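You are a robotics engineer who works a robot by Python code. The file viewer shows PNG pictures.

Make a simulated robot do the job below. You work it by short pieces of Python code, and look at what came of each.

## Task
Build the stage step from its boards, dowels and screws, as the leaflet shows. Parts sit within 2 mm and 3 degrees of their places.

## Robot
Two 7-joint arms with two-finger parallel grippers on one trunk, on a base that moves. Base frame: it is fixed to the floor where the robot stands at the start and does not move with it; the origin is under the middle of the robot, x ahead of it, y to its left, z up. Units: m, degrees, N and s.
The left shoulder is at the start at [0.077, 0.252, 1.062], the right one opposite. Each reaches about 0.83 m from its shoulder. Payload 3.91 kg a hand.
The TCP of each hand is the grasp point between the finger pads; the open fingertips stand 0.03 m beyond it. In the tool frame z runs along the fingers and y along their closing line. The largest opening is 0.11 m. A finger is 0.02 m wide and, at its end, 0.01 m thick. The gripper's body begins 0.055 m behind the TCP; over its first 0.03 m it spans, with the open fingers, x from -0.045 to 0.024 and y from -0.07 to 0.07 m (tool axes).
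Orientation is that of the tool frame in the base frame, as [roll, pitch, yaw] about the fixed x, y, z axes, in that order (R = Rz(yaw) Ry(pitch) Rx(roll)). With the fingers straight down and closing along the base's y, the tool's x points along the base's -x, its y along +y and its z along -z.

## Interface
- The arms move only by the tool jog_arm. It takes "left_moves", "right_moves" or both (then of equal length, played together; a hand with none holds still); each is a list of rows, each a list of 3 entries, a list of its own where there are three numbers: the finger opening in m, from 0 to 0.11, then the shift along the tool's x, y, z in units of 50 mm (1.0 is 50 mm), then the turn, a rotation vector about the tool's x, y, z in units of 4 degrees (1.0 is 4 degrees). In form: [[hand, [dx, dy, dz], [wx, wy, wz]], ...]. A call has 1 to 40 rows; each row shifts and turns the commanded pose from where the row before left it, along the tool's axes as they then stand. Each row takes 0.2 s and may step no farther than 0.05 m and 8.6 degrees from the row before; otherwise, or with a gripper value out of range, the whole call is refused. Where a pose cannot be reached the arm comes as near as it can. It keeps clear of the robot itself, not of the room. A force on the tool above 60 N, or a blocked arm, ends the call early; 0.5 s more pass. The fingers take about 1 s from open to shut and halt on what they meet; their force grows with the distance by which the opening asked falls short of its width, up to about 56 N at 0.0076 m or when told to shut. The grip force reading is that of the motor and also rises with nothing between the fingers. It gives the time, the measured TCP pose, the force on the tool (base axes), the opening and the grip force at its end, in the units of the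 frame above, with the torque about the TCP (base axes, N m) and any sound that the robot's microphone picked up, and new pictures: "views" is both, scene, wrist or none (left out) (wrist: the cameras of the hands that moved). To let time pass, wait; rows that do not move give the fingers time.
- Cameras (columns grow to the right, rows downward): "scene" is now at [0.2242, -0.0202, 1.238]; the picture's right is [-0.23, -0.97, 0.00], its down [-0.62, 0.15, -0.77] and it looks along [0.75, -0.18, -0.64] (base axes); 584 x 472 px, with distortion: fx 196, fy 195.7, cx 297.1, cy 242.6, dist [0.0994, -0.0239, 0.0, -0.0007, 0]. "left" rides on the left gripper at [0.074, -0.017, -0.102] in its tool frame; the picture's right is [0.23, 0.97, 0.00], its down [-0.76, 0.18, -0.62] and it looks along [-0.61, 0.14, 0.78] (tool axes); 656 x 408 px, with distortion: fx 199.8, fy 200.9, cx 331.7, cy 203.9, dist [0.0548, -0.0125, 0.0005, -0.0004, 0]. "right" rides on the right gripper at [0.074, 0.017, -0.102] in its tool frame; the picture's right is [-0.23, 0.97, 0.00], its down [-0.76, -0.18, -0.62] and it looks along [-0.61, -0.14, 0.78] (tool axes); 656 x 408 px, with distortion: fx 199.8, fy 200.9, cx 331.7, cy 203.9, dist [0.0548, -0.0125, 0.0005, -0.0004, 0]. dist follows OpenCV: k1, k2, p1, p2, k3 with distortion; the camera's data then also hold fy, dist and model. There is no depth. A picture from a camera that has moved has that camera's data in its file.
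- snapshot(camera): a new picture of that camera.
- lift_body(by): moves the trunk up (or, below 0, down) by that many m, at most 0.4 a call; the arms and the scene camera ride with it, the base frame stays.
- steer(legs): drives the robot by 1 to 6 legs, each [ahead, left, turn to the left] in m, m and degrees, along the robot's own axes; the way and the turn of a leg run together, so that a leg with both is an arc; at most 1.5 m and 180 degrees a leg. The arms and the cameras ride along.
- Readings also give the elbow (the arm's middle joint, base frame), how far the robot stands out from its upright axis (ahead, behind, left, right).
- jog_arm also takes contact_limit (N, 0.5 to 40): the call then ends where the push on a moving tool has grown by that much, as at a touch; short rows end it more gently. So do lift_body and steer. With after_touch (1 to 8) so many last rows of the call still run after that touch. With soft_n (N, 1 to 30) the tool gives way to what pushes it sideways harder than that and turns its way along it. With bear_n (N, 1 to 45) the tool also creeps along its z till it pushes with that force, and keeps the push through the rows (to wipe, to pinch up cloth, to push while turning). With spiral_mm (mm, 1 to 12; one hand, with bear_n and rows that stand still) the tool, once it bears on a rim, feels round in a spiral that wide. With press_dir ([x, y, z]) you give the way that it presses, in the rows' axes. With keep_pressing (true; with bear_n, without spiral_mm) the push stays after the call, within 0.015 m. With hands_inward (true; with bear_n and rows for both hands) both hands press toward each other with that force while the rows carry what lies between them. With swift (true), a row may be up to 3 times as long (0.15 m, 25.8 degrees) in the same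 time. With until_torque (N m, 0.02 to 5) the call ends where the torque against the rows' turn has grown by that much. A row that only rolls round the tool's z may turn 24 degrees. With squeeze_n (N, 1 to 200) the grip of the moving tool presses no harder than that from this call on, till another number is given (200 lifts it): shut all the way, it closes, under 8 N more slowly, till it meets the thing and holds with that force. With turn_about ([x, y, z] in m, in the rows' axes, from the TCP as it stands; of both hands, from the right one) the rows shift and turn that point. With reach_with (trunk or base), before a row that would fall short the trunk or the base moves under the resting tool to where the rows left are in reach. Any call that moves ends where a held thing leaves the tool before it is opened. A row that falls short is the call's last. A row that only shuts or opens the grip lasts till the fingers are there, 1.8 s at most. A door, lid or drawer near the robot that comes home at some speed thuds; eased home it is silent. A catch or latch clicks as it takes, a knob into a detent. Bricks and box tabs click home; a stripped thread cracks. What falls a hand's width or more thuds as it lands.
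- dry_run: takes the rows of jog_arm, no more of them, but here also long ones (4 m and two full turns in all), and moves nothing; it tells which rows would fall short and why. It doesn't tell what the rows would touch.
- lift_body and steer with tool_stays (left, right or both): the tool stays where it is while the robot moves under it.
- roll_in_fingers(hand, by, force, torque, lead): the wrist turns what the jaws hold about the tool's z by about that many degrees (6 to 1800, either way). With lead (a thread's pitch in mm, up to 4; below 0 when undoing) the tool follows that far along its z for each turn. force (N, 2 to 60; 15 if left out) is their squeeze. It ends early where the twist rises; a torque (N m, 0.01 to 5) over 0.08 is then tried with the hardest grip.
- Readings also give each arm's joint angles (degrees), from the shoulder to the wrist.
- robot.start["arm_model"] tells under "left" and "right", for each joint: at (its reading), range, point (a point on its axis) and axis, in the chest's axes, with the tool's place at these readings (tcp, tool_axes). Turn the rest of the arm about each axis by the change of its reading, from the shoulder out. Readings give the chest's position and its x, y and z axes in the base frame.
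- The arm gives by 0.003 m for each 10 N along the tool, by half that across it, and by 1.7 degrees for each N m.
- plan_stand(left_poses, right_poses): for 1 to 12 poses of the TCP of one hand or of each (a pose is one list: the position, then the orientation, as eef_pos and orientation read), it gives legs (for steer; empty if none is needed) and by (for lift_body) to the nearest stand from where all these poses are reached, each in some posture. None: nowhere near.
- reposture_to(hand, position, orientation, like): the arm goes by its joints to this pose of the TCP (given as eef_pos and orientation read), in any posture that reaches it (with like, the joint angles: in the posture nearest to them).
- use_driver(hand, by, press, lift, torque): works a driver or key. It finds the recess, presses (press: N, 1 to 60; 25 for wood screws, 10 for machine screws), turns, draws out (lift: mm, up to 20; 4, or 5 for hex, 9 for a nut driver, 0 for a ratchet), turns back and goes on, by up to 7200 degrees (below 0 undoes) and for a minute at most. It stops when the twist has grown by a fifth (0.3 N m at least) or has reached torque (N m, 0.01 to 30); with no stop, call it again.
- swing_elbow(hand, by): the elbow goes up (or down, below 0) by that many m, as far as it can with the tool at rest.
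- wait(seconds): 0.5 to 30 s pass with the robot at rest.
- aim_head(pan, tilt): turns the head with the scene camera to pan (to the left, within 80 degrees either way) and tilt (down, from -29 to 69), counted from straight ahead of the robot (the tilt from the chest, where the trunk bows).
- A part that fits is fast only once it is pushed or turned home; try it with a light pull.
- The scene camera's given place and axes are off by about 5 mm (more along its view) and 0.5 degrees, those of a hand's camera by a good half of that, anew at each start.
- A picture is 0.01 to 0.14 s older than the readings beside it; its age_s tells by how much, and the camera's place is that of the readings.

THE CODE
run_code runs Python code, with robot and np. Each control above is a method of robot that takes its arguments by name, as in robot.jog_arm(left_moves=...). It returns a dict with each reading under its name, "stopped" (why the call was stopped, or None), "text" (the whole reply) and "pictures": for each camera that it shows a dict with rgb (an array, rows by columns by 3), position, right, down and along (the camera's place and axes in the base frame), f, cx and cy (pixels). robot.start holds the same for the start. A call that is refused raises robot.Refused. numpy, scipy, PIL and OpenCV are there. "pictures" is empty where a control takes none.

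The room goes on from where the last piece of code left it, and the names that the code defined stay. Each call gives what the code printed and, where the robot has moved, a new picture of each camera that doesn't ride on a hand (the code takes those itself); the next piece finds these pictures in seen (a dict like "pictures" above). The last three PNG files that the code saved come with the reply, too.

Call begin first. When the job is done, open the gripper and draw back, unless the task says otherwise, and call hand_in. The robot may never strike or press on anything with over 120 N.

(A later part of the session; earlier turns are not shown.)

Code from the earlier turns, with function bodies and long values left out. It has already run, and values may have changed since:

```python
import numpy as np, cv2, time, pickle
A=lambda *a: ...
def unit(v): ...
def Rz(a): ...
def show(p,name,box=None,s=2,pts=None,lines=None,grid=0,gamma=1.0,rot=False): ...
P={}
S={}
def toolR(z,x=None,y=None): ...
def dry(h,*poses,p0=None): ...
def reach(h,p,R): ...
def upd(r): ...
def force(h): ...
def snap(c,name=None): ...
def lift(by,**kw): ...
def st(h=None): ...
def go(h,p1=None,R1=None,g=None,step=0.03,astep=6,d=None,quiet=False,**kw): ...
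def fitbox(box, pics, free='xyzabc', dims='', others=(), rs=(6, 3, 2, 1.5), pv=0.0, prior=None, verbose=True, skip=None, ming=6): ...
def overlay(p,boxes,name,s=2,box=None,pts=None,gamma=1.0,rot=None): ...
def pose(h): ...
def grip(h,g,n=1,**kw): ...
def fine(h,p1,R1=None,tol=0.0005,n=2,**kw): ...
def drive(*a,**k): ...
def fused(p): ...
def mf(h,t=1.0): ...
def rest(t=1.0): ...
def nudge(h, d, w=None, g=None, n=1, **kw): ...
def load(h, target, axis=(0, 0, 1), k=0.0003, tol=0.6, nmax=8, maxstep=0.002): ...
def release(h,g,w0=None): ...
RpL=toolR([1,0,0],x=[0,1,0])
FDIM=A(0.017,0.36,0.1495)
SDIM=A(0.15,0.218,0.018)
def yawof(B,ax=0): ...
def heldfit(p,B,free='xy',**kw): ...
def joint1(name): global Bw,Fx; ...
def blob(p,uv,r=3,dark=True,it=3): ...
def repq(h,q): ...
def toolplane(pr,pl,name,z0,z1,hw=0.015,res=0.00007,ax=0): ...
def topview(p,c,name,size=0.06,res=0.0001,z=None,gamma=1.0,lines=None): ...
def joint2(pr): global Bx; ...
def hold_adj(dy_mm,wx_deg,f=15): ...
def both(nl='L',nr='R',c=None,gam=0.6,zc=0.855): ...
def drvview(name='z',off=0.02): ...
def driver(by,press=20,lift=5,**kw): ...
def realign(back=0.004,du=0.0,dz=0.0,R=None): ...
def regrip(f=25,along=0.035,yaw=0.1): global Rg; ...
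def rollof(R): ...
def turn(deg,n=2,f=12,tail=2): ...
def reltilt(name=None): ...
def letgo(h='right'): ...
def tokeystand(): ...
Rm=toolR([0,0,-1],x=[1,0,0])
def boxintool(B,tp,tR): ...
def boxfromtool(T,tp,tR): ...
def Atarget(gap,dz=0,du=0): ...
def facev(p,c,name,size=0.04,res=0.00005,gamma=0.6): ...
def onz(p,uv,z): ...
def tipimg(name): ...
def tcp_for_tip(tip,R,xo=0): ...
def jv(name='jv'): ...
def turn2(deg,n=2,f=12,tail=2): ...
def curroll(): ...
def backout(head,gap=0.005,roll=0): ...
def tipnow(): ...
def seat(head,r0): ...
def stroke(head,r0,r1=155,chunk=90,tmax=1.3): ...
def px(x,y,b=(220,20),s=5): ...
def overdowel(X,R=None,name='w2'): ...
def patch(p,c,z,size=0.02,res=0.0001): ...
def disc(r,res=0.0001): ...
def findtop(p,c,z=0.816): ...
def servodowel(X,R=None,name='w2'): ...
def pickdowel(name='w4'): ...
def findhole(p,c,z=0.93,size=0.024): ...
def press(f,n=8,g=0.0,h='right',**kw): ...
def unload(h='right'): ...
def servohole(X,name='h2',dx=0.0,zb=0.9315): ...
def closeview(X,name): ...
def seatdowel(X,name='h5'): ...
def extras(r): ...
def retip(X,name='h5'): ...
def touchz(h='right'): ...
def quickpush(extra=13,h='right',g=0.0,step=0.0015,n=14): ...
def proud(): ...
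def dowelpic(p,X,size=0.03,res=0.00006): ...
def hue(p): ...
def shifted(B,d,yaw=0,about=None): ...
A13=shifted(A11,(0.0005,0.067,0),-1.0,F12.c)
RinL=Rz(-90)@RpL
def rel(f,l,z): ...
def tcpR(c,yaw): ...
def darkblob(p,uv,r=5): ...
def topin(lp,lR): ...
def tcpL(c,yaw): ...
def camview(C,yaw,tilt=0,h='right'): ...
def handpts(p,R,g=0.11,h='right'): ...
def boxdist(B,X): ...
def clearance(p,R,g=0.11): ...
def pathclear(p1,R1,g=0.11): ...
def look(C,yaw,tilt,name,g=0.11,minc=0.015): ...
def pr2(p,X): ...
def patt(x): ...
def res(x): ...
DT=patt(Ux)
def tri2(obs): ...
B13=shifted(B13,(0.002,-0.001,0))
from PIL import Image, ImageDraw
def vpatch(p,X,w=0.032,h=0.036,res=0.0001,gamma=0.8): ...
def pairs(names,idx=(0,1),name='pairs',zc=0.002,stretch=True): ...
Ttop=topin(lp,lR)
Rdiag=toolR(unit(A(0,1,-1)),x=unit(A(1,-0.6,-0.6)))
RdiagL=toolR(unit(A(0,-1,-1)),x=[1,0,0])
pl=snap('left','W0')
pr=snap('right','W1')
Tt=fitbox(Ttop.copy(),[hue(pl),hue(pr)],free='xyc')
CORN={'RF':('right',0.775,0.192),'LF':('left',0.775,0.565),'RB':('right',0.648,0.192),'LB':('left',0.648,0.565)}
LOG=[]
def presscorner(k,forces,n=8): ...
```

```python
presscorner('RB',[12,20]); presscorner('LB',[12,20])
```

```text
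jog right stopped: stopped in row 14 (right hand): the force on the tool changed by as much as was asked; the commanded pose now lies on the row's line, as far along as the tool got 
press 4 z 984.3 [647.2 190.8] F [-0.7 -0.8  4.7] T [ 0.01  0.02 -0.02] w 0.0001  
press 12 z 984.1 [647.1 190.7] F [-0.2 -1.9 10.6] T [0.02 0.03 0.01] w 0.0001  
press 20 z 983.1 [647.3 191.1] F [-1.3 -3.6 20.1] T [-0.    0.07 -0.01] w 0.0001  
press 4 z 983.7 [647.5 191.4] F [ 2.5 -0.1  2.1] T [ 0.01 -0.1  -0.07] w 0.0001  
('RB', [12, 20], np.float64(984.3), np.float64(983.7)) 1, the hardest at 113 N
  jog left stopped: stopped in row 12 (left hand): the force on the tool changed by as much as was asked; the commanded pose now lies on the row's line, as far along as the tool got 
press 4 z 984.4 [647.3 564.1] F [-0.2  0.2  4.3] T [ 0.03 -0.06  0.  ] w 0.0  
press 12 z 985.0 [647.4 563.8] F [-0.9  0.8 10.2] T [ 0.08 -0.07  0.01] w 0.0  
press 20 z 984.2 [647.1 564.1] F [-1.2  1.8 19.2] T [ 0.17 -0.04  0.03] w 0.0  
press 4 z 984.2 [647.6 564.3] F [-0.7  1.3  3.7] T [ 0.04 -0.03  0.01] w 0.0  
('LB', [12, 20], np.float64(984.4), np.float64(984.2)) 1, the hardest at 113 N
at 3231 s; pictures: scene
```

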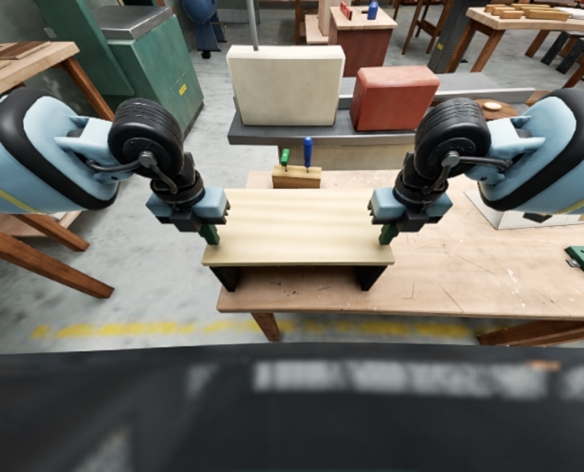

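```python
presscorner('RB',[22,32],n=10); presscorner('LB',[22,32],n=10)
```

```text
jog right stopped: stopped in row 15 (right hand): the force on the tool changed by as much as was asked; the commanded pose now lies on the row's line, as far along as the tool got 
press 4 z 983.3 [647.6 191.9] F [-0.6 -0.3  4.7] T [-0.05 -0.09  0.04] w 0.0001  
press 22 z 982.8 [646.6 191.9] F [ 0.9 -2.7 22.4] T [-0.08  0.15  0.01] w 0.0001  
press 32 z 981.1 [647.1 190.8] F [-2.9 -3.9 30.6] T [-0.03  0.11  0.  ] w 0.0001  
press 4 z 980.9 [646.9 190.5] F [ 0.4 -0.8  4.4] T [-0.01 -0.04 -0.03] w 0.0001  
('RB', [22, 32], np.float64(983.3), np.float64(980.9)) 1, the hardest at 113 N
  jog left stopped: stopped in row 14 (left hand): the force on the tool changed by as much as was asked; the commanded pose now lies on the row's line, as far along as the tool got 
press 4 z 983.5 [648.  565.5] F [-0.3  0.7  4.6] T [ 0.04 -0.03 -0.02] w 0.0  
press 22 z 982.3 [648.3 564.9] F [-1.8  2.8 21.3] T [0.15 0.06 0.  ] w 0.0  
press 32 z 981.4 [647.5 565.6] F [-3.5  4.7 32.2] T [ 0.13  0.23 -0.04] w 0.0  
press 4 z 981.2 [648.6 565.8] F [-0.4  0.3  4.6] T [ 0.04 -0.05  0.01] w 0.0  
('LB', [22, 32], np.float64(983.5), np.float64(981.2)) 1, the hardest at 113 N
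at 3268 s; pictures: scene
```

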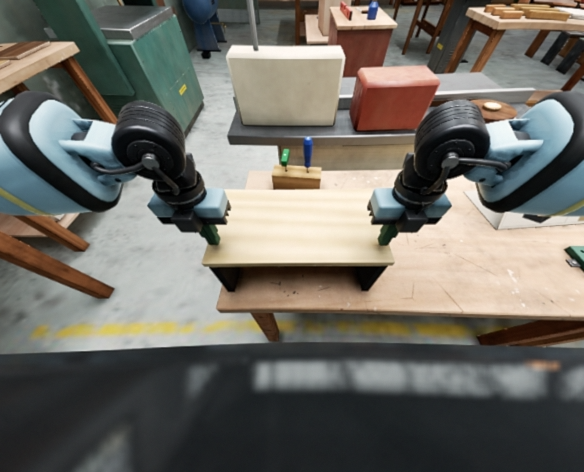

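```python
presscorner('RF',[22,32],n=10); presscorner('LF',[22,32],n=10)
```

```text
jog right stopped: stopped in row 18 (right hand): the force on the tool changed by as much as was asked; the commanded pose now lies on the row's line, as far along as the tool got 
press 4 z 981.0 [775.2 193.6] F [-1.2 -0.6  3.9] T [0.02 0.03 0.  ] w 0.0001  
press 22 z 980.9 [775.6 193.9] F [-0.8 -2.6 20.5] T [-0.04  0.21  0.02] w 0.0001  
press 32 z 980.6 [776.3 194.1] F [-1.5 -4.8 33.9] T [-0.1   0.32  0.06] w 0.0001  
press 4 z 981.5 [776.1 194.7] F [ 0.4 -0.1  4.9] T [0.03 0.03 0.01] w 0.0001  
('RF', [22, 32], np.float64(981.0), np.float64(981.5)) 1, the hardest at 113 N
  jog left stopped: stopped in row 16 (left hand): the force on the tool changed by as much as was asked; the commanded pose now lies on the row's line, as far along as the tool got 
press 4 z 981.9 [774.9 565.2] F [-0.6  0.3  3.2] T [0.04 0.02 0.02] w 0.0  
press 22 z 981.3 [775.  565.1] F [-0.8  2.3 22. ] T [ 0.21  0.2  -0.01] w 0.0  
press 32 z 981.1 [775.1 564.6] F [-1.7  3.  31.7] T [0.24 0.26 0.02] w 0.0  
press 4 z 981.2 [775.3 564.8] F [ 2.5 -2.2  2.8] T [-0.07 -0.02  0.02] w 0.0  
('LF', [22, 32], np.float64(981.9), np.float64(981.2)) 1, the hardest at 113 N
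at 3306 s; pictures: scene
```

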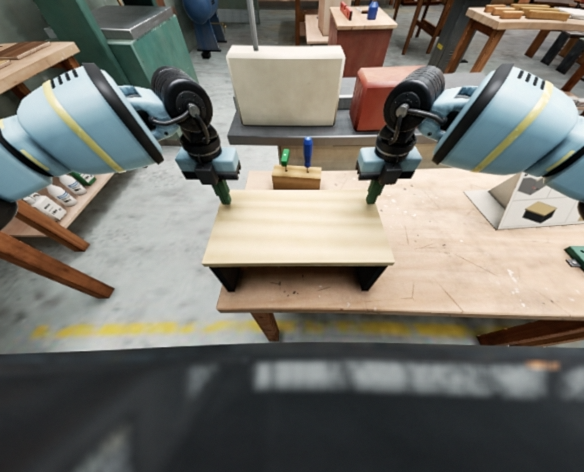

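```python
go('left',A(0.72,0.60,1.08),Rm,g=0.0)
go('right',A(0.72,0.10,1.06),Rm,g=0.0)
go('right',A(0.70,0.03,1.05),Rm,g=0.08)
Tt.c=A(0.724,0.378,0.9415)
def clearance(p,R,g=0.11):
    X=handpts(p,R,g); lp,lR=pose('left'); L=handpts(lp,lR,0.0,'left')
    from scipy.spatial.distance import cdist
    return dict(top=boxdist(Tt,X),side=boxdist(B13,X),left=cdist(X,L).min(),table=X[:,2].min()-0.78)
pp,RR=camview((0.71,0.02,0.925),88,8)
print(pp,pathclear(pp,RR))
dry('right',(A(0.71,0.04,1.03),Rdiag),(pp,RR))
```

```text
left at [0.7214 0.6007 1.0769] err [ 1.4  0.7 -3.1] 0.2deg F [-0.6 -0.5 -0.2] w 0.0 q [121, 42, -80, 99, -83, 103, 58] 
right at [0.7196 0.0999 1.0593] err [-0.4 -0.1 -0.7] 0.4deg F [-0.   0.4  0.7] w 0.0001 q [118, 52, -80, 102, -85, 103, 51] 
right at [0.7001 0.0302 1.0499] err [ 0.1  0.2 -0.1] 0.5deg F [-0.5 -0.   0. ] w 0.0795 q [116, 63, -78, 104, -86, 102, 42] 
[0.7309 0.1306 0.9841] {'top': 0.022, 'side': 0.045, 'left': 0.382, 'table': 0.122}
11 every row is in reach
at 3310 s; pictures: scene
```

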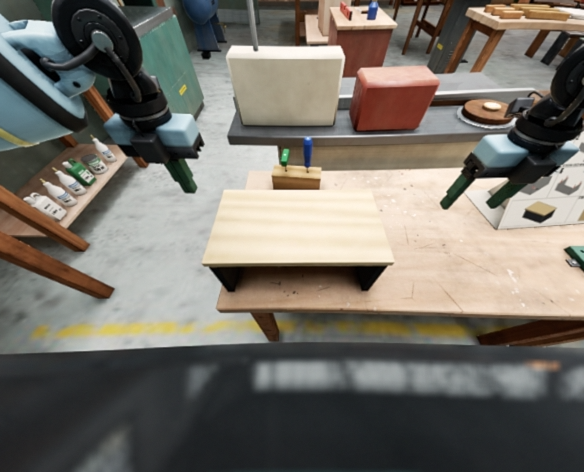

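```python
go('right',A(0.71,0.05,1.03),Rdiag,astep=4,g=0.11)
p=look((0.71,0.02,0.925),88,8,'W2')
DT2=DT.copy(); DT=DT+A(0.0015,-0.0015,0)
pairs(['V13','W2'],zc=-0.006)
show(p,'W2',rot=True,gamma=0.8)
```

```text
right at [0.7103 0.0503 1.0295] err [ 0.3  0.3 -0.5] 0.7deg F [-0.3 -0.2 -1.4] w 0.1099 q [101, 70, -73, 93, -52, 79, 60] 
W2 {'top': 0.022, 'side': 0.045, 'left': 0.384, 'table': 0.122} True
at 3319 s; pictures: scene, pairs.png, W2.png
```

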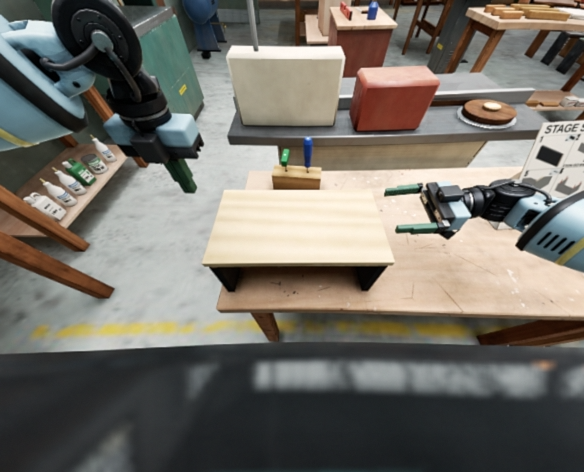

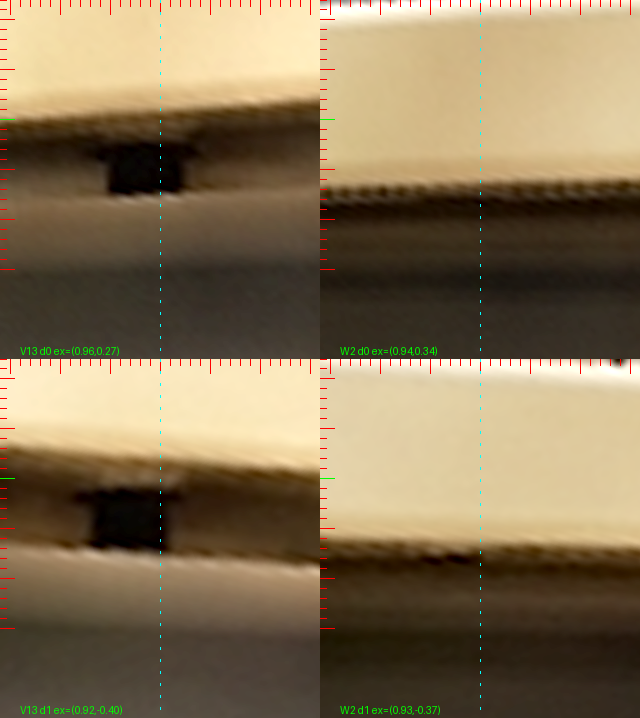

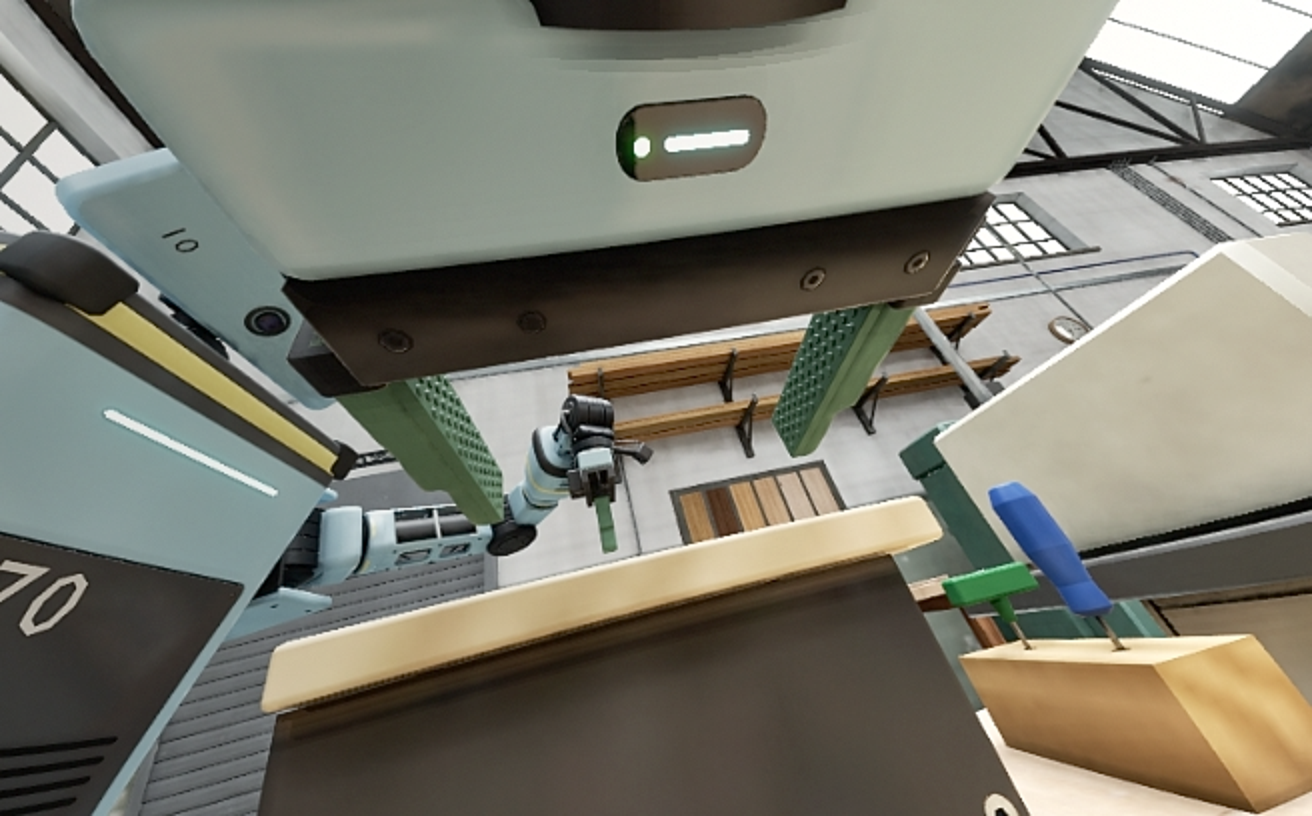

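```python
go('right',A(0.71,0.05,1.03),Rdiag,astep=4,g=0.05)
go('right',A(0.71,0.10,1.05),Rm,astep=4,g=0.0)
go('right',A(0.711,0.188,1.0),Rm,g=0.0,step=0.015)
dry('left',(A(0.711,0.45,1.03),Rm),(A(0.711,0.375,1.0),Rm),(A(0.711,0.375,0.975),Rm))
```

```text
right at [0.7113 0.0502 1.0305] err [1.3 0.2 0.5] 0.3deg F [-0.5 -1.3  0.7] w 0.0557 q [101, 71, -72, 93, -52, 78, 60] 
right at [0.7105 0.1007 1.0504] err [0.5 0.7 0.4] 0.2deg F [-0.8 -0.7  0.8] w 0.0 q [119, 54, -82, 104, -84, 101, 51] 
right at [0.7107 0.1878 0.9994] err [-0.3 -0.2 -0.6] 0.2deg F [ 0.  -0.5 -0.8] w 0.0 q [114, 43, -85, 105, -89, 95, 62] 
6 every row is in reach
at 3328 s; pictures: scene
```

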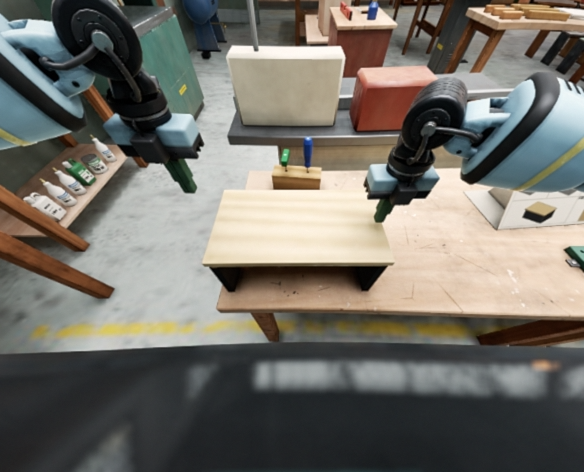

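```python
go('left',A(0.711,0.45,1.03),Rm,g=0.0); go('left',A(0.711,0.378,1.0),Rm,g=0.0,step=0.01,contact_limit=5)
go('left',A(0.711,0.378,0.992),Rm,g=0.0,quiet=True); go('right',A(0.711,0.188,0.992),Rm,g=0.0,quiet=True)
zl=touchz('left'); zr=touchz('right'); print(zl,zr); st('left'); st('right')
```

```text
left at [0.7111 0.4502 1.0301] err [0.1 0.2 0.1] 0.6deg F [-0.4 -1.2 -0.3] w 0.0 q [117, 21, -84, 94, -87, 98, 73] 
left at [0.7103 0.3783 1.0011] err [-0.7  0.3  1.1] 0.4deg F [-0.   0.5  0.6] w 0.0 q [115, 10, -85, 86, -89, 95, 75] 
  jog left stopped: stopped in row 16 (left hand): the force on the tool changed by as much as was asked; the commanded pose now lies on the row's line, as far along as the tool got 
press 4 z 981.1 [710.3 376.4] F [0.2 1.2 4.6] T [ 0.05 -0.03  0.02] w 0.0  
  jog right stopped: stopped in row 15 (right hand): the force on the tool changed by as much as was asked; the commanded pose now lies on the row's line, as far along as the tool got 
press 4 z 980.4 [711.  189.4] F [ 0.4 -1.   3.2] T [-0.03 -0.01 -0.03] w 0.0  
0.9811308929254959 0.9804007078870073
left p [0.7103 0.3764 0.9811] x [ 1.    -0.003 -0.003] z [-0.004 -0.003 -1.   ] F [-0.1 -0.5 -0.6] T [ 0.04 -0.02  0.  ] w 0.0 gf 0.0 q [113, 10, -86, 86, -91, 93, 75] elb [0.6  0.67 1.16]
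right p [0.711  0.1894 0.9804] x [ 1.    -0.002  0.   ] z [-0.    -0.003 -1.   ] F [ 0.4 -1.   3.2] T [-0.03 -0.01 -0.03] w 0.0 gf 10.9 q [113, 43, -86, 105, -91, 93, 63] elb [ 0.55 -0.07  1.16]
at 3344 s; pictures: scene
```

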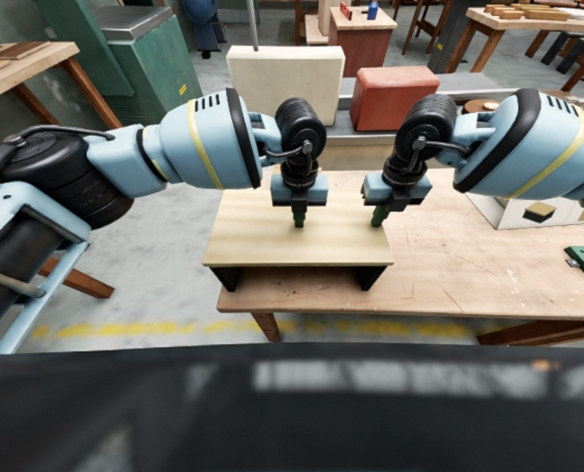

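```python
def both(): print('   L z %.1f F %s | R z %.1f F %s'%(pose('left')[0][2]*1000,force('left').round(1),pose('right')[0][2]*1000,force('right').round(1)),S.get('stops so far'),{k:v for k,v in S.items() if 'sound' in k.lower() or 'heard' in k.lower()})
r=press(30,n=10,h='left',keep_pressing=True); both()
for f in (20,27,33):
    r=press(f,n=8,h='right'); both()
    if r['stopped']: break
print(r['text'][-600:])
unload('right'); press(4,n=5,h='right'); both()
unload('left'); press(4,n=5,h='left'); both()
```

```text
press 30 z 980.4 [709.8 375.9] F [-0.9  2.  29.8] T [0.2  0.12 0.  ] w 0.0  
   L z 980.4 F [-0.9  2.  29.8] | R z 980.4 F [ 1.6 -0.3  2.3] 1, the hardest at 113 N {}
press 20 z 980.1 [709.8 189.6] F [-0.2 -2.8 17.4] T [-0.08  0.15  0.02] w 0.0  
   L z 980.4 F [ 1.5  1.5 29. ] | R z 980.1 F [-0.2 -2.8 17.4] 1, the hardest at 113 N {}
press 27 z 980.2 [709.8 189.5] F [-1.  -3.3 26.7] T [-0.06  0.26  0.05] w 0.0  
   L z 980.4 F [ 2.3  2.1 29.7] | R z 980.2 F [-1.  -3.3 26.7] 1, the hardest at 113 N {}
press 33 z 980.6 [710.  189.1] F [-1.2 -4.5 34.2] T [-0.09  0.36  0.08] w 0.0  
   L z 980.4 F [ 3.7  2.  28.4] | R z 980.6 F [-1.2 -4.5 34.2] 1, the hardest at 113 N {}
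3.83, 32.34]
right_torque: [0.01, 0.37, 0.08]
right_gripper_width: 0.0
right_finger_force: 10.9
right_joint angles: [112.2, 42.7, -85.6, 104.7, -91.0, 93.2, 62.6]
right_elbow: [0.5012, -0.2161, 1.1535]
right joints allow a turn about the tool's z of: [110.0, -230.0]
trunk travel left (down, up): [-0.422, 0.093]
robot x, y, heading: [0.3139, 0.3094, -15.5]
stands out: [0.593, 0.284, 0.341, 0.523]
chest position: [0.3497, 0.2983, 1.1698]
chest axes: [[0.8777, -0.2461, -0.4113], [0.2698, 0.9629, -0.0004], [0.3961, -0.1106, 0.9115]]
head pan, tilt: [0.0, 55.0]
stops so far: 1, the hardest at 113 N
press 4 z 979.7 [709.7 189.4] F [ 2.5 -2.   4.2] T [-0.03 -0.01 -0.02] w 0.0  
   L z 980.4 F [-1.1  2.6 31.3] | R z 979.7 F [ 2.5 -2.   4.2] 1, the hardest at 113 N {}
press 4 z 980.4 [709.2 377. ] F [-0.2 -0.5  3.6] T [ 0.06 -0.02 -0.03] w 0.0  
   L z 980.4 F [-0.2 -0.5  3.6] | R z 979.7 F [-1.9 -1.5  6.5] 1, the hardest at 113 N {}
at 3364 s; pictures: scene
```

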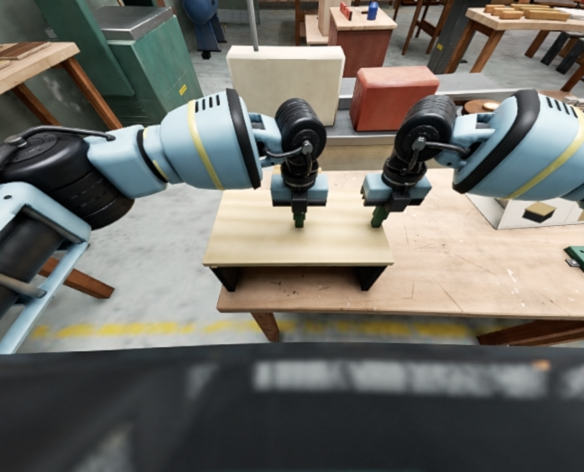

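```python
nudge('left',A(0,0,0.02),n=3); nudge('right',A(0,0,0.02),n=3)
go('left',A(0.711,0.567,1.0),Rm,g=0.0,step=0.02); go('right',A(0.711,0.378,1.0),Rm,g=0.0,step=0.015,contact_limit=5)
go('left',A(0.711,0.567,0.992),Rm,g=0.0,quiet=True); go('right',A(0.711,0.378,0.992),Rm,g=0.0,quiet=True)
zl=touchz('left'); zr=touchz('right'); both()
r=press(30,n=10,h='right',keep_pressing=True); both()
for f in (20,27,33):
    r=press(f,n=8,h='left'); both()
    if r['stopped']: break
unload('left'); press(4,n=5,h='left'); both()
unload('right'); press(4,n=5,h='right'); both()
nudge('left',A(0,0,0.02),n=3); nudge('right',A(0,0,0.02),n=3)
```

```text
left at [0.7109 0.5677 0.9999] err [-0.1  0.7 -0.1] 0.4deg F [-0.8 -0.8  0.1] w 0.0 q [113, 40, -83, 104, -90, 96, 63] 
right at [0.7122 0.3778 0.9993] err [ 1.2 -0.2 -0.7] 0.1deg F [-0.2  0.4 -0.4] w 0.0 q [115, 13, -86, 88, -90, 95, 76] 
  jog left stopped: stopped in row 13 (left hand): the force on the tool changed by as much as was asked; the commanded pose now lies on the row's line, as far along as the tool got 
press 4 z 980.6 [711.  566.3] F [-0.2  0.3  3.9] T [ 0.01 -0.05  0.  ] w 0.0  
  jog right stopped: stopped in row 14 (right hand): the force on the tool changed by as much as was asked; the commanded pose now lies on the row's line, as far along as the tool got 
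press 4 z 980.2 [711.8 378.4] F [ 0.5 -0.3  4. ] T [-0.   -0.03  0.03] w 0.0  
   L z 980.6 F [0.1 0.  0.7] | R z 980.2 F [ 0.5 -0.3  4. ] 1, the hardest at 113 N {}
press 30 z 979.8 [711.6 378.5] F [-0.2 -3.6 30.4] T [-0.05  0.27 -0.03] w 0.0  
   L z 980.6 F [ 0.4 -0.6 -0.3] | R z 979.8 F [-0.2 -3.6 30.4] 1, the hardest at 113 N {}
press 20 z 980.6 [709.6 567.6] F [-1.8  2.3 21. ] T [ 0.05  0.17 -0.03] w 0.0  
   L z 980.6 F [-1.8  2.3 21. ] | R z 979.8 F [ 1.2 -2.1 27.6] 1, the hardest at 113 N {}
press 27 z 980.1 [709.4 567.6] F [-2.1  4.4 26.1] T [ 0.07  0.23 -0.04] w 0.0  
   L z 980.1 F [-2.1  4.4 26.1] | R z 979.8 F [ 2.7 -2.4 30.5] 1, the hardest at 113 N {}
press 33 z 980.0 [709.7 567.1] F [-2.   4.8 32.4] T [ 0.09  0.28 -0.02] w 0.0  
   L z 980.0 F [-2.   4.8 32.4] | R z 979.8 F [ 3.5 -2.  29.5] 1, the hardest at 113 N {}
press 4 z 979.8 [711.3 565.6] F [-1.5  0.6  5.1] T [ 0.05 -0.02  0.02] w 0.0  
   L z 979.8 F [-1.5  0.6  5.1] | R z 979.8 F [-0.5 -3.1 30.1] 1, the hardest at 113 N {}
press 4 z 980.2 [711.6 378. ] F [ 1.8 -0.1  3.8] T [ 0.01 -0.02 -0.01] w 0.0  
   L z 979.8 F [-3.2 -1.1  5.7] | R z 980.2 F [ 1.8 -0.1  3.8] 1, the hardest at 113 N {}
at 3411 s; pictures: scene
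```

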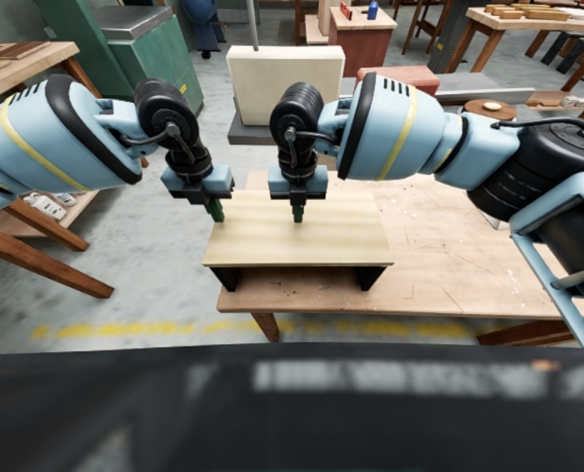

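```python
go('left',A(0.72,0.60,1.07),Rm,g=0.0)
go('right',A(0.711,0.20,1.03),Rm,g=0.0); go('right',A(0.711,0.04,1.02),Rm,g=0.0)
dry('right',(A(0.711,0.04,0.82),Rm),(A(0.711,0.04,0.80),Rm))
go('right',A(0.711,0.04,0.822),Rm,g=0.0,step=0.012,contact_limit=5)
zt=touchz('right'); zt2=press(4,n=5,h='right'); zt2=pose('right')[0][2]
print(zt,zt2,FDIM,SDIM)
nudge('right',A(0,0,0.02),n=3)
go('right',A(0.711,0.04,1.02),Rm,g=0.0)
```

```text
left at [0.7202 0.5998 1.069 ] err [ 0.2 -0.2 -1. ] 0.2deg F [ 0.7  1.1 -0.4] w 0.0 q [119, 42, -79, 99, -84, 103, 58] 
right at [0.709  0.1975 1.0295] err [-2.  -2.5 -0.5] 0.1deg F [ 0.5 -0.6 -0.2] w 0.0 q [116, 41, -81, 104, -87, 99, 64] 
right at [0.7103 0.0396 1.0209] err [-0.7 -0.4  0.9] 0.3deg F [-0.4 -0.   1.1] w 0.0 q [114, 61, -81, 103, -88, 99, 42] 
5 every row is in reach
right at [0.7115 0.0411 0.8217] err [ 0.5  1.1 -0.3] 0.2deg F [ 0.3 -0.8 -0.2] w 0.0 q [96, 58, -91, 97, -102, 75, 41] 
  jog right stopped: stopped in row 13 (right hand): the force on the tool changed by as much as was asked; the commanded pose now lies on the row's line, as far along as the tool got 
press 4 z 810.8 [712.6  40.6] F [-0.1 -0.6  4.8] T [-0.    0.05  0.02] w 0.0  
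press 4 z 810.5 [712.4  40.6] F [-0.2  0.2  4.3] T [-0.03  0.03  0.02] w 0.0  
0.8108067501172088 0.8105434886492003 [0.017  0.36   0.1495] [0.15  0.218 0.018]
right at [0.7109 0.0396 1.0205] err [-0.1 -0.4  0.5] 0.3deg F [-0.1 -0.5  0.1] w 0.0 q [115, 61, -80, 103, -88, 99, 43]
at 3433 s; pictures: scene
```

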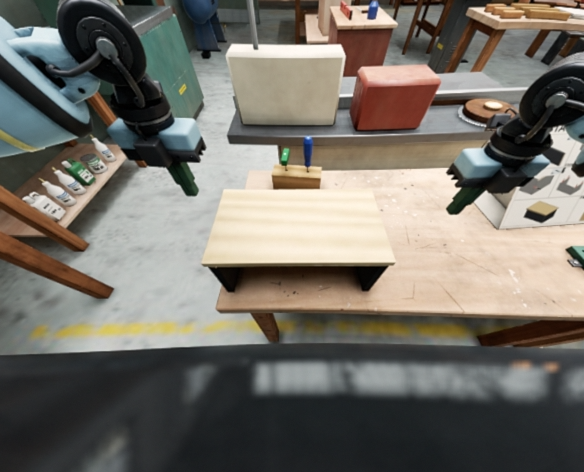

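```python
go('right',A(0.71,0.05,1.03),Rdiag,astep=4,g=0.11)
Tt.c=A(0.724,0.378,0.941)
p=look((0.71,0.02,0.925),88,8,'W3')
p=look((0.71,0.085,0.930),88,3,'W4')
p=look((0.66,0.085,0.930),80,3,'W5')
pairs([k for k in ['W2','W3','W4','W5'] if k in P],zc=-0.008)
show(P['W5'],'W5',rot=True,gamma=0.7)
```

```text
right at [0.7103 0.0512 1.0296] err [ 0.3  1.2 -0.4] 0.1deg F [-0.5 -0.  -0.4] w 0.1102 q [103, 71, -74, 94, -52, 78, 60] 
W3 {'top': 0.022, 'side': 0.045, 'left': 0.38, 'table': 0.122} True 
W4 {'top': 0.021, 'side': 0.044, 'left': 0.319, 'table': 0.121} True 
W5 {'top': 0.036, 'side': 0.057, 'left': 0.317, 'table': 0.126} True
at 3445 s; pictures: scene, pairs.png, W5.png
```

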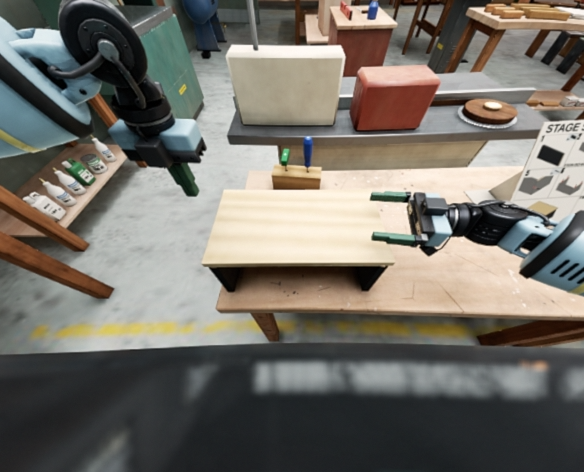

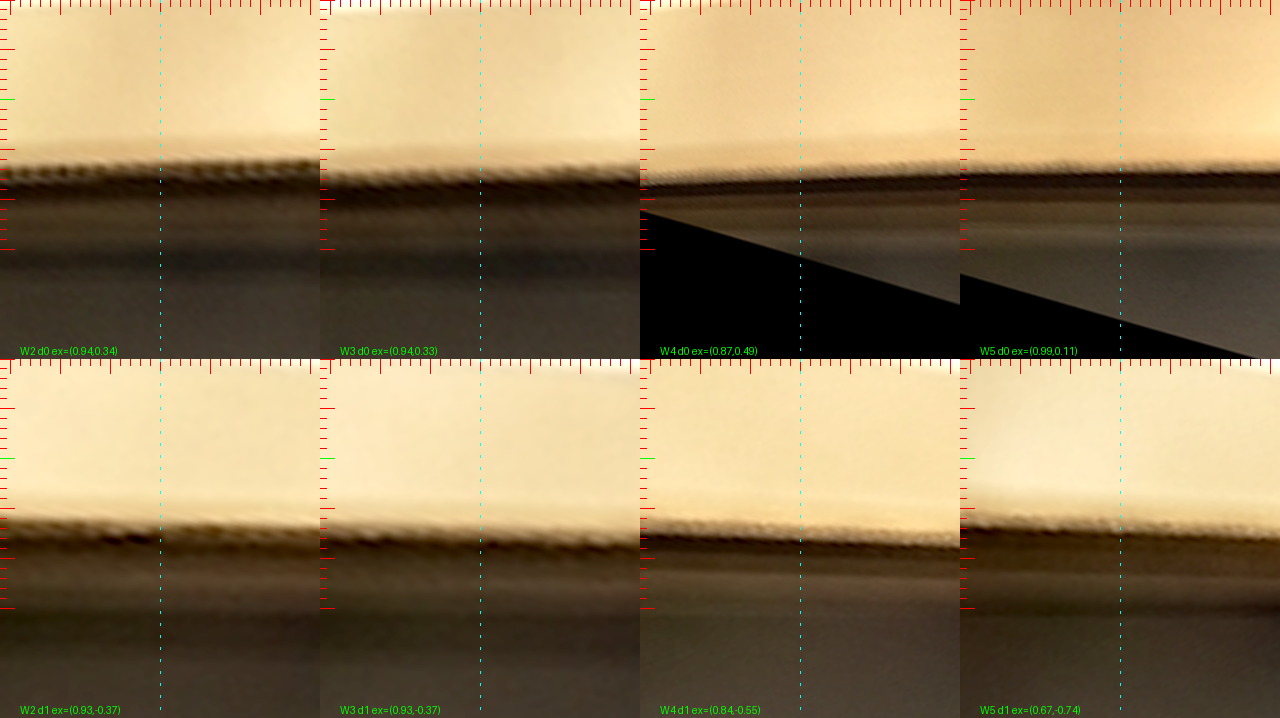

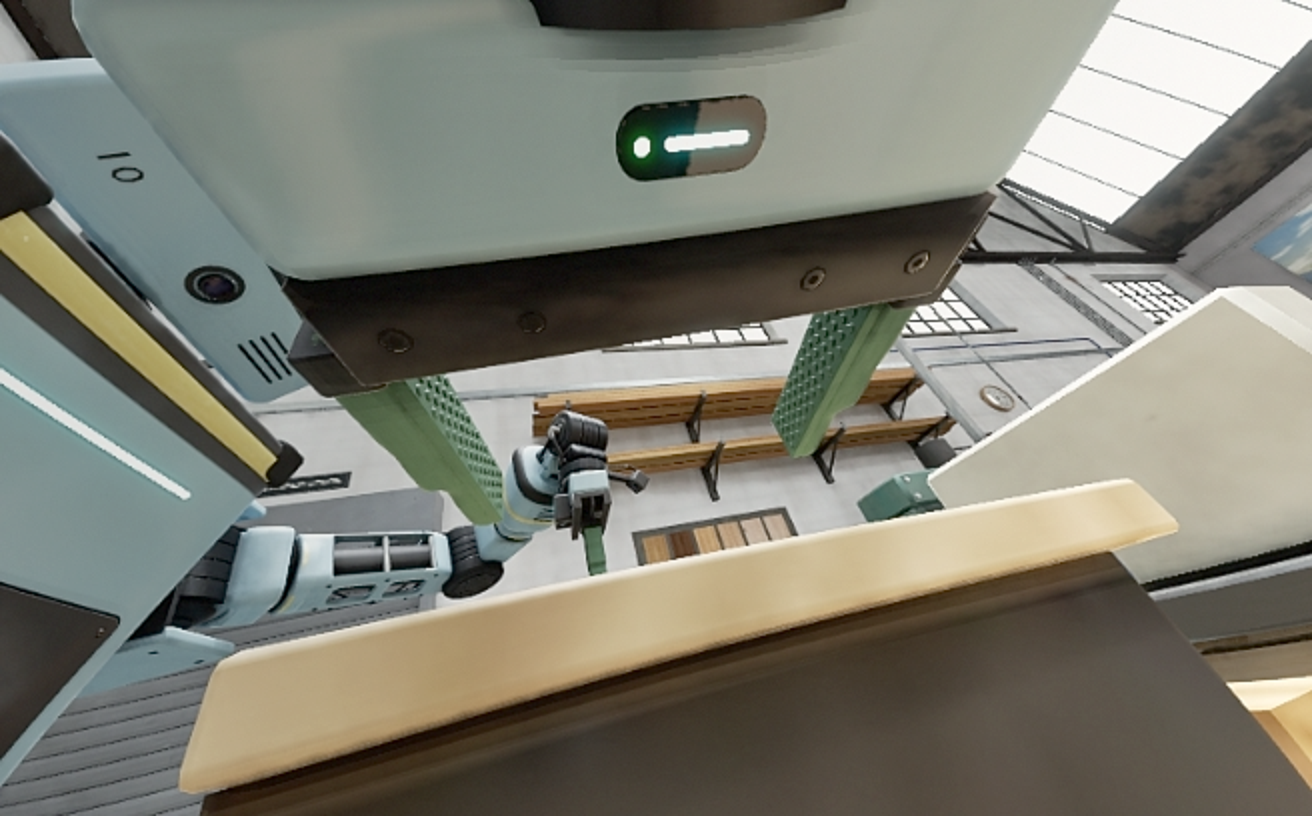

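```python
p=look((0.68,0.06,0.934),100,10,'W6')
p2=look((0.68,0.06,0.930),100,10,'W7')
ims=[]
for k in ['W6','W7']:
    if k in P:
        print(P[k]['position'])
        im,_,_,_=vpatch(P[k],A(0.612,0.18,0.932),w=0.06,h=0.04); ims.append(im)
Image.fromarray(np.hstack(ims)).save('corner.png')
show(P['W6'],'W6',rot=True,gamma=0.7)
```

```text
W6 {'top': 0.024, 'side': 0.044, 'left': 0.316, 'table': 0.129} True 
W7 {'top': 0.02, 'side': 0.04, 'left': 0.329, 'table': 0.126} True 
[0.6774 0.0586 0.9323]
[0.6774 0.0595 0.9283]
at 3448 s; pictures: scene, corner.png, W6.png
```

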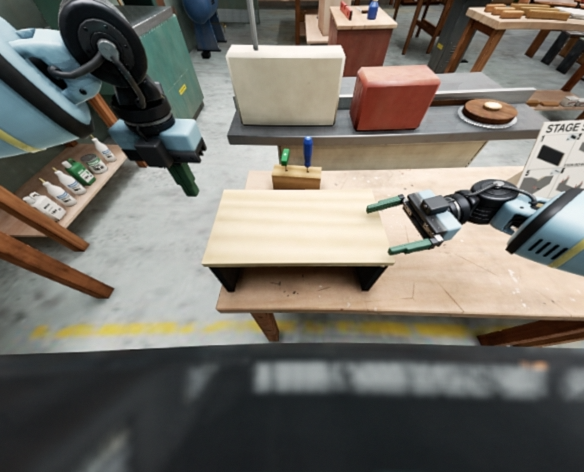

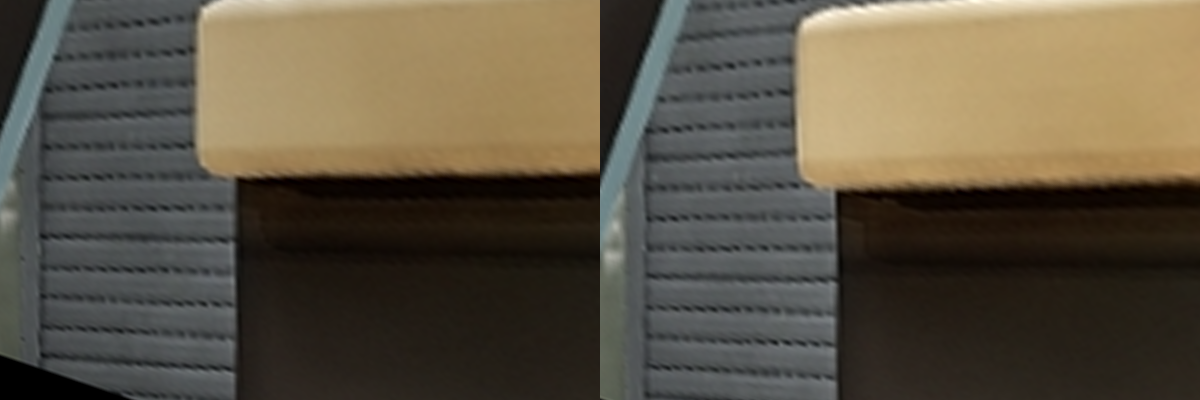

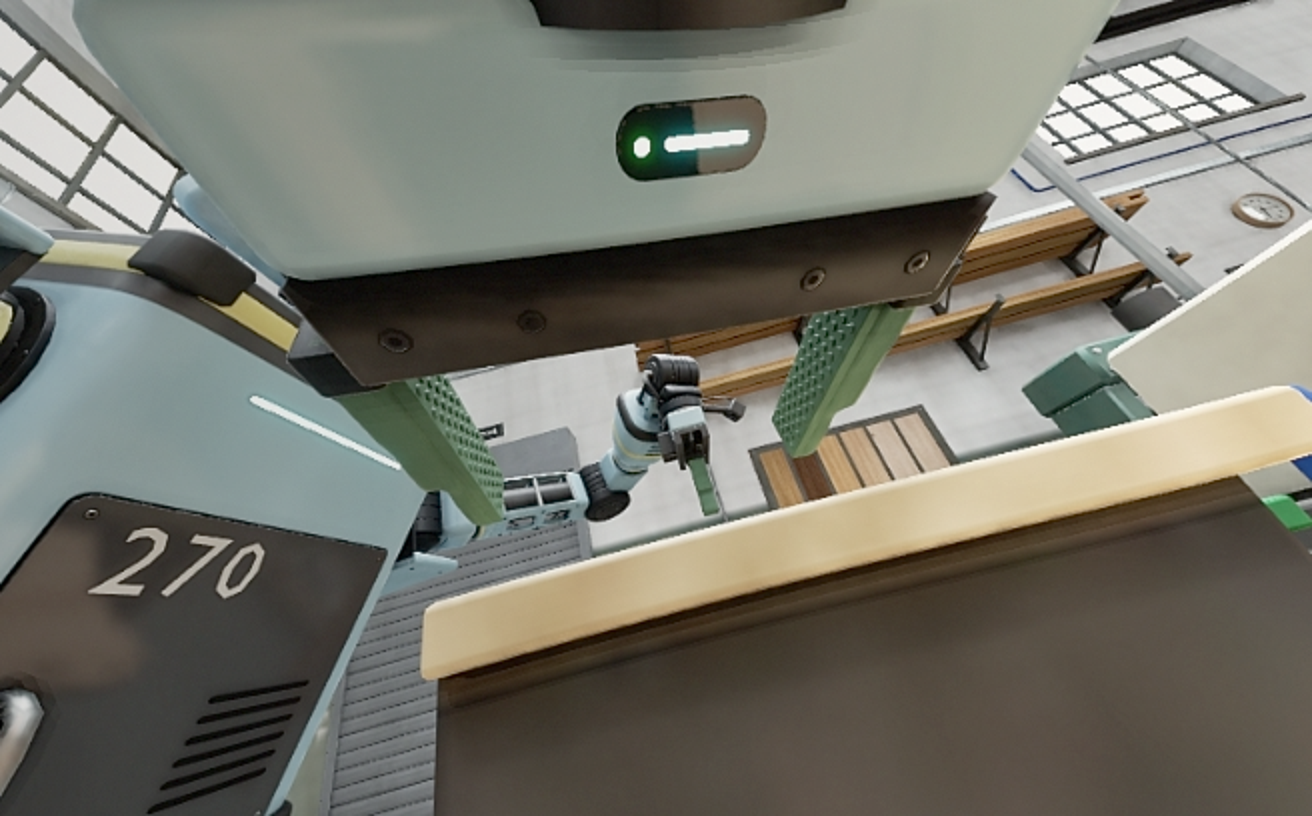

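```python
tp,tR=pose('right')
go('right',tp+A(0.0,-0.08,0.05),tR,step=0.015)
go('right',A(0.69,0.05,1.06),Rdiag,astep=4,g=0.11)
go('right',A(0.68,0.08,1.08),Rm,astep=4,g=0.11)
pp,RR=camview((0.68,0.70,0.932),-100,10,h='left')
RdL=toolR(unit(A(0,-1,-1)),x=unit(A(1,0.6,-0.6)))
print(pp, boxdist(Tt,handpts(pp,RR,0.11,'left')), boxdist(A13,handpts(pp,RR,0.11,'left')))
pq=pp+A(0,0.07,0.03)
dry('left',(A(0.70,0.70,1.06),Rm),(A(0.70,0.70,1.04),RdL),(pq,RR),(pp,RR))
```

```text
right at [0.6771 0.0951 1.0356] err [0.3 0.1 0.4] 0.1deg F [-0.1 -0.  -0.3] w 0.1102 q [90, 70, -73, 90, -18, 79, 85] 
right at [0.6903 0.0494 1.0597] err [ 0.3 -0.6 -0.3] 0.7deg F [ 0.9 -0.4  0.7] w 0.1102 q [103, 74, -69, 97, -51, 81, 64] 
right at [0.6801 0.0806 1.0798] err [ 0.1  0.6 -0.2] 0.6deg F [-0.6  0.6  0.7] w 0.1102 q [119, 58, -75, 109, -82, 107, 53] 
[0.6771 0.5855 0.9872] 0.02210613674074669 0.04210613674074665
14 every row is in reach
at 3457 s; pictures: scene
```

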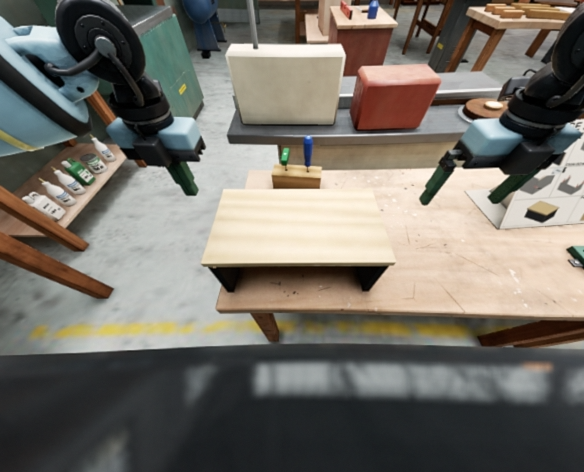

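```python
go('left',A(0.70,0.70,1.06),Rm,g=0.11); go('left',A(0.70,0.70,1.04),RdL,astep=4); go('left',pq,RR,astep=4)
go('left',pp,RR,step=0.01,contact_limit=4); upd(robot.wait(seconds=0.5))
p=snap('left','W8'); print(p['position'])
ims=[vpatch(p,A(0.612,0.577,0.932),w=0.06,h=0.04)[0],vpatch(p,A(0.775,0.577,0.932),w=0.06,h=0.04)[0]]
Image.fromarray(np.hstack(ims)).save('corner.png')
show(p,'W8',rot=True,gamma=0.7)
p2_,R2_=camview((0.72,0.76,0.93),-90,35,h='left')
print(boxdist(Tt,handpts(p2_,R2_,0.11,'left')), boxdist(A13,handpts(p2_,R2_,0.11,'left')))
go('left',pq,RR,step=0.01)
ok,t=reach('left',p2_,R2_); print(ok,t[:200])
if ok:
    go('left',p2_,R2_,step=0.01,astep=3,contact_limit=4); upd(robot.wait(seconds=0.5)); show(snap('left','W9'),'W9',rot=True,gamma=0.7)
```

```text
left at [0.7    0.6996 1.0603] err [ 0.  -0.4  0.3] 0.1deg F [0.7 0.2 0.4] w 0.1099 q [118, 57, -78, 104, -85, 104, 48] 
left at [0.7012 0.7006 1.0406] err [1.2 0.6 0.6] 0.2deg F [-0.6  0.6  0.1] w 0.1099 q [102, 69, -70, 96, -53, 79, 64] 
left at [0.6767 0.6544 1.0165] err [-0.4 -1.  -0.6] 0.2deg F [ 0.3 -0.7 -0.1] w 0.1099 q [89, 66, -74, 90, -19, 76, 84] 
left at [0.6754 0.5855 0.9872] err [-1.7 -0.   0.1] 0.2deg F [ 0.3 -0.  -0.4] w 0.1099 q [86, 60, -75, 95, -22, 66, 84] 
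[0.678  0.7019 0.9297]
0.021316956985012358 0.024392215036125695
left at [0.6766 0.6562 1.0176] err [-0.5  0.8  0.5] 0.6deg F [ 0.1  0.7 -1.4] w 0.1099 q [88, 66, -73, 90, -20, 76, 86] 
True every row is in reach
left at [0.7378 0.6338 0.9317] err [ 0.8 -0.2 -0.4] 0.2deg F [0.5 0.5 0.4] w 0.1099 q [96, 59, -84, 88, -44, 61, 98]
at 3476 s; pictures: scene, corner.png, W8.png, W9.png
```

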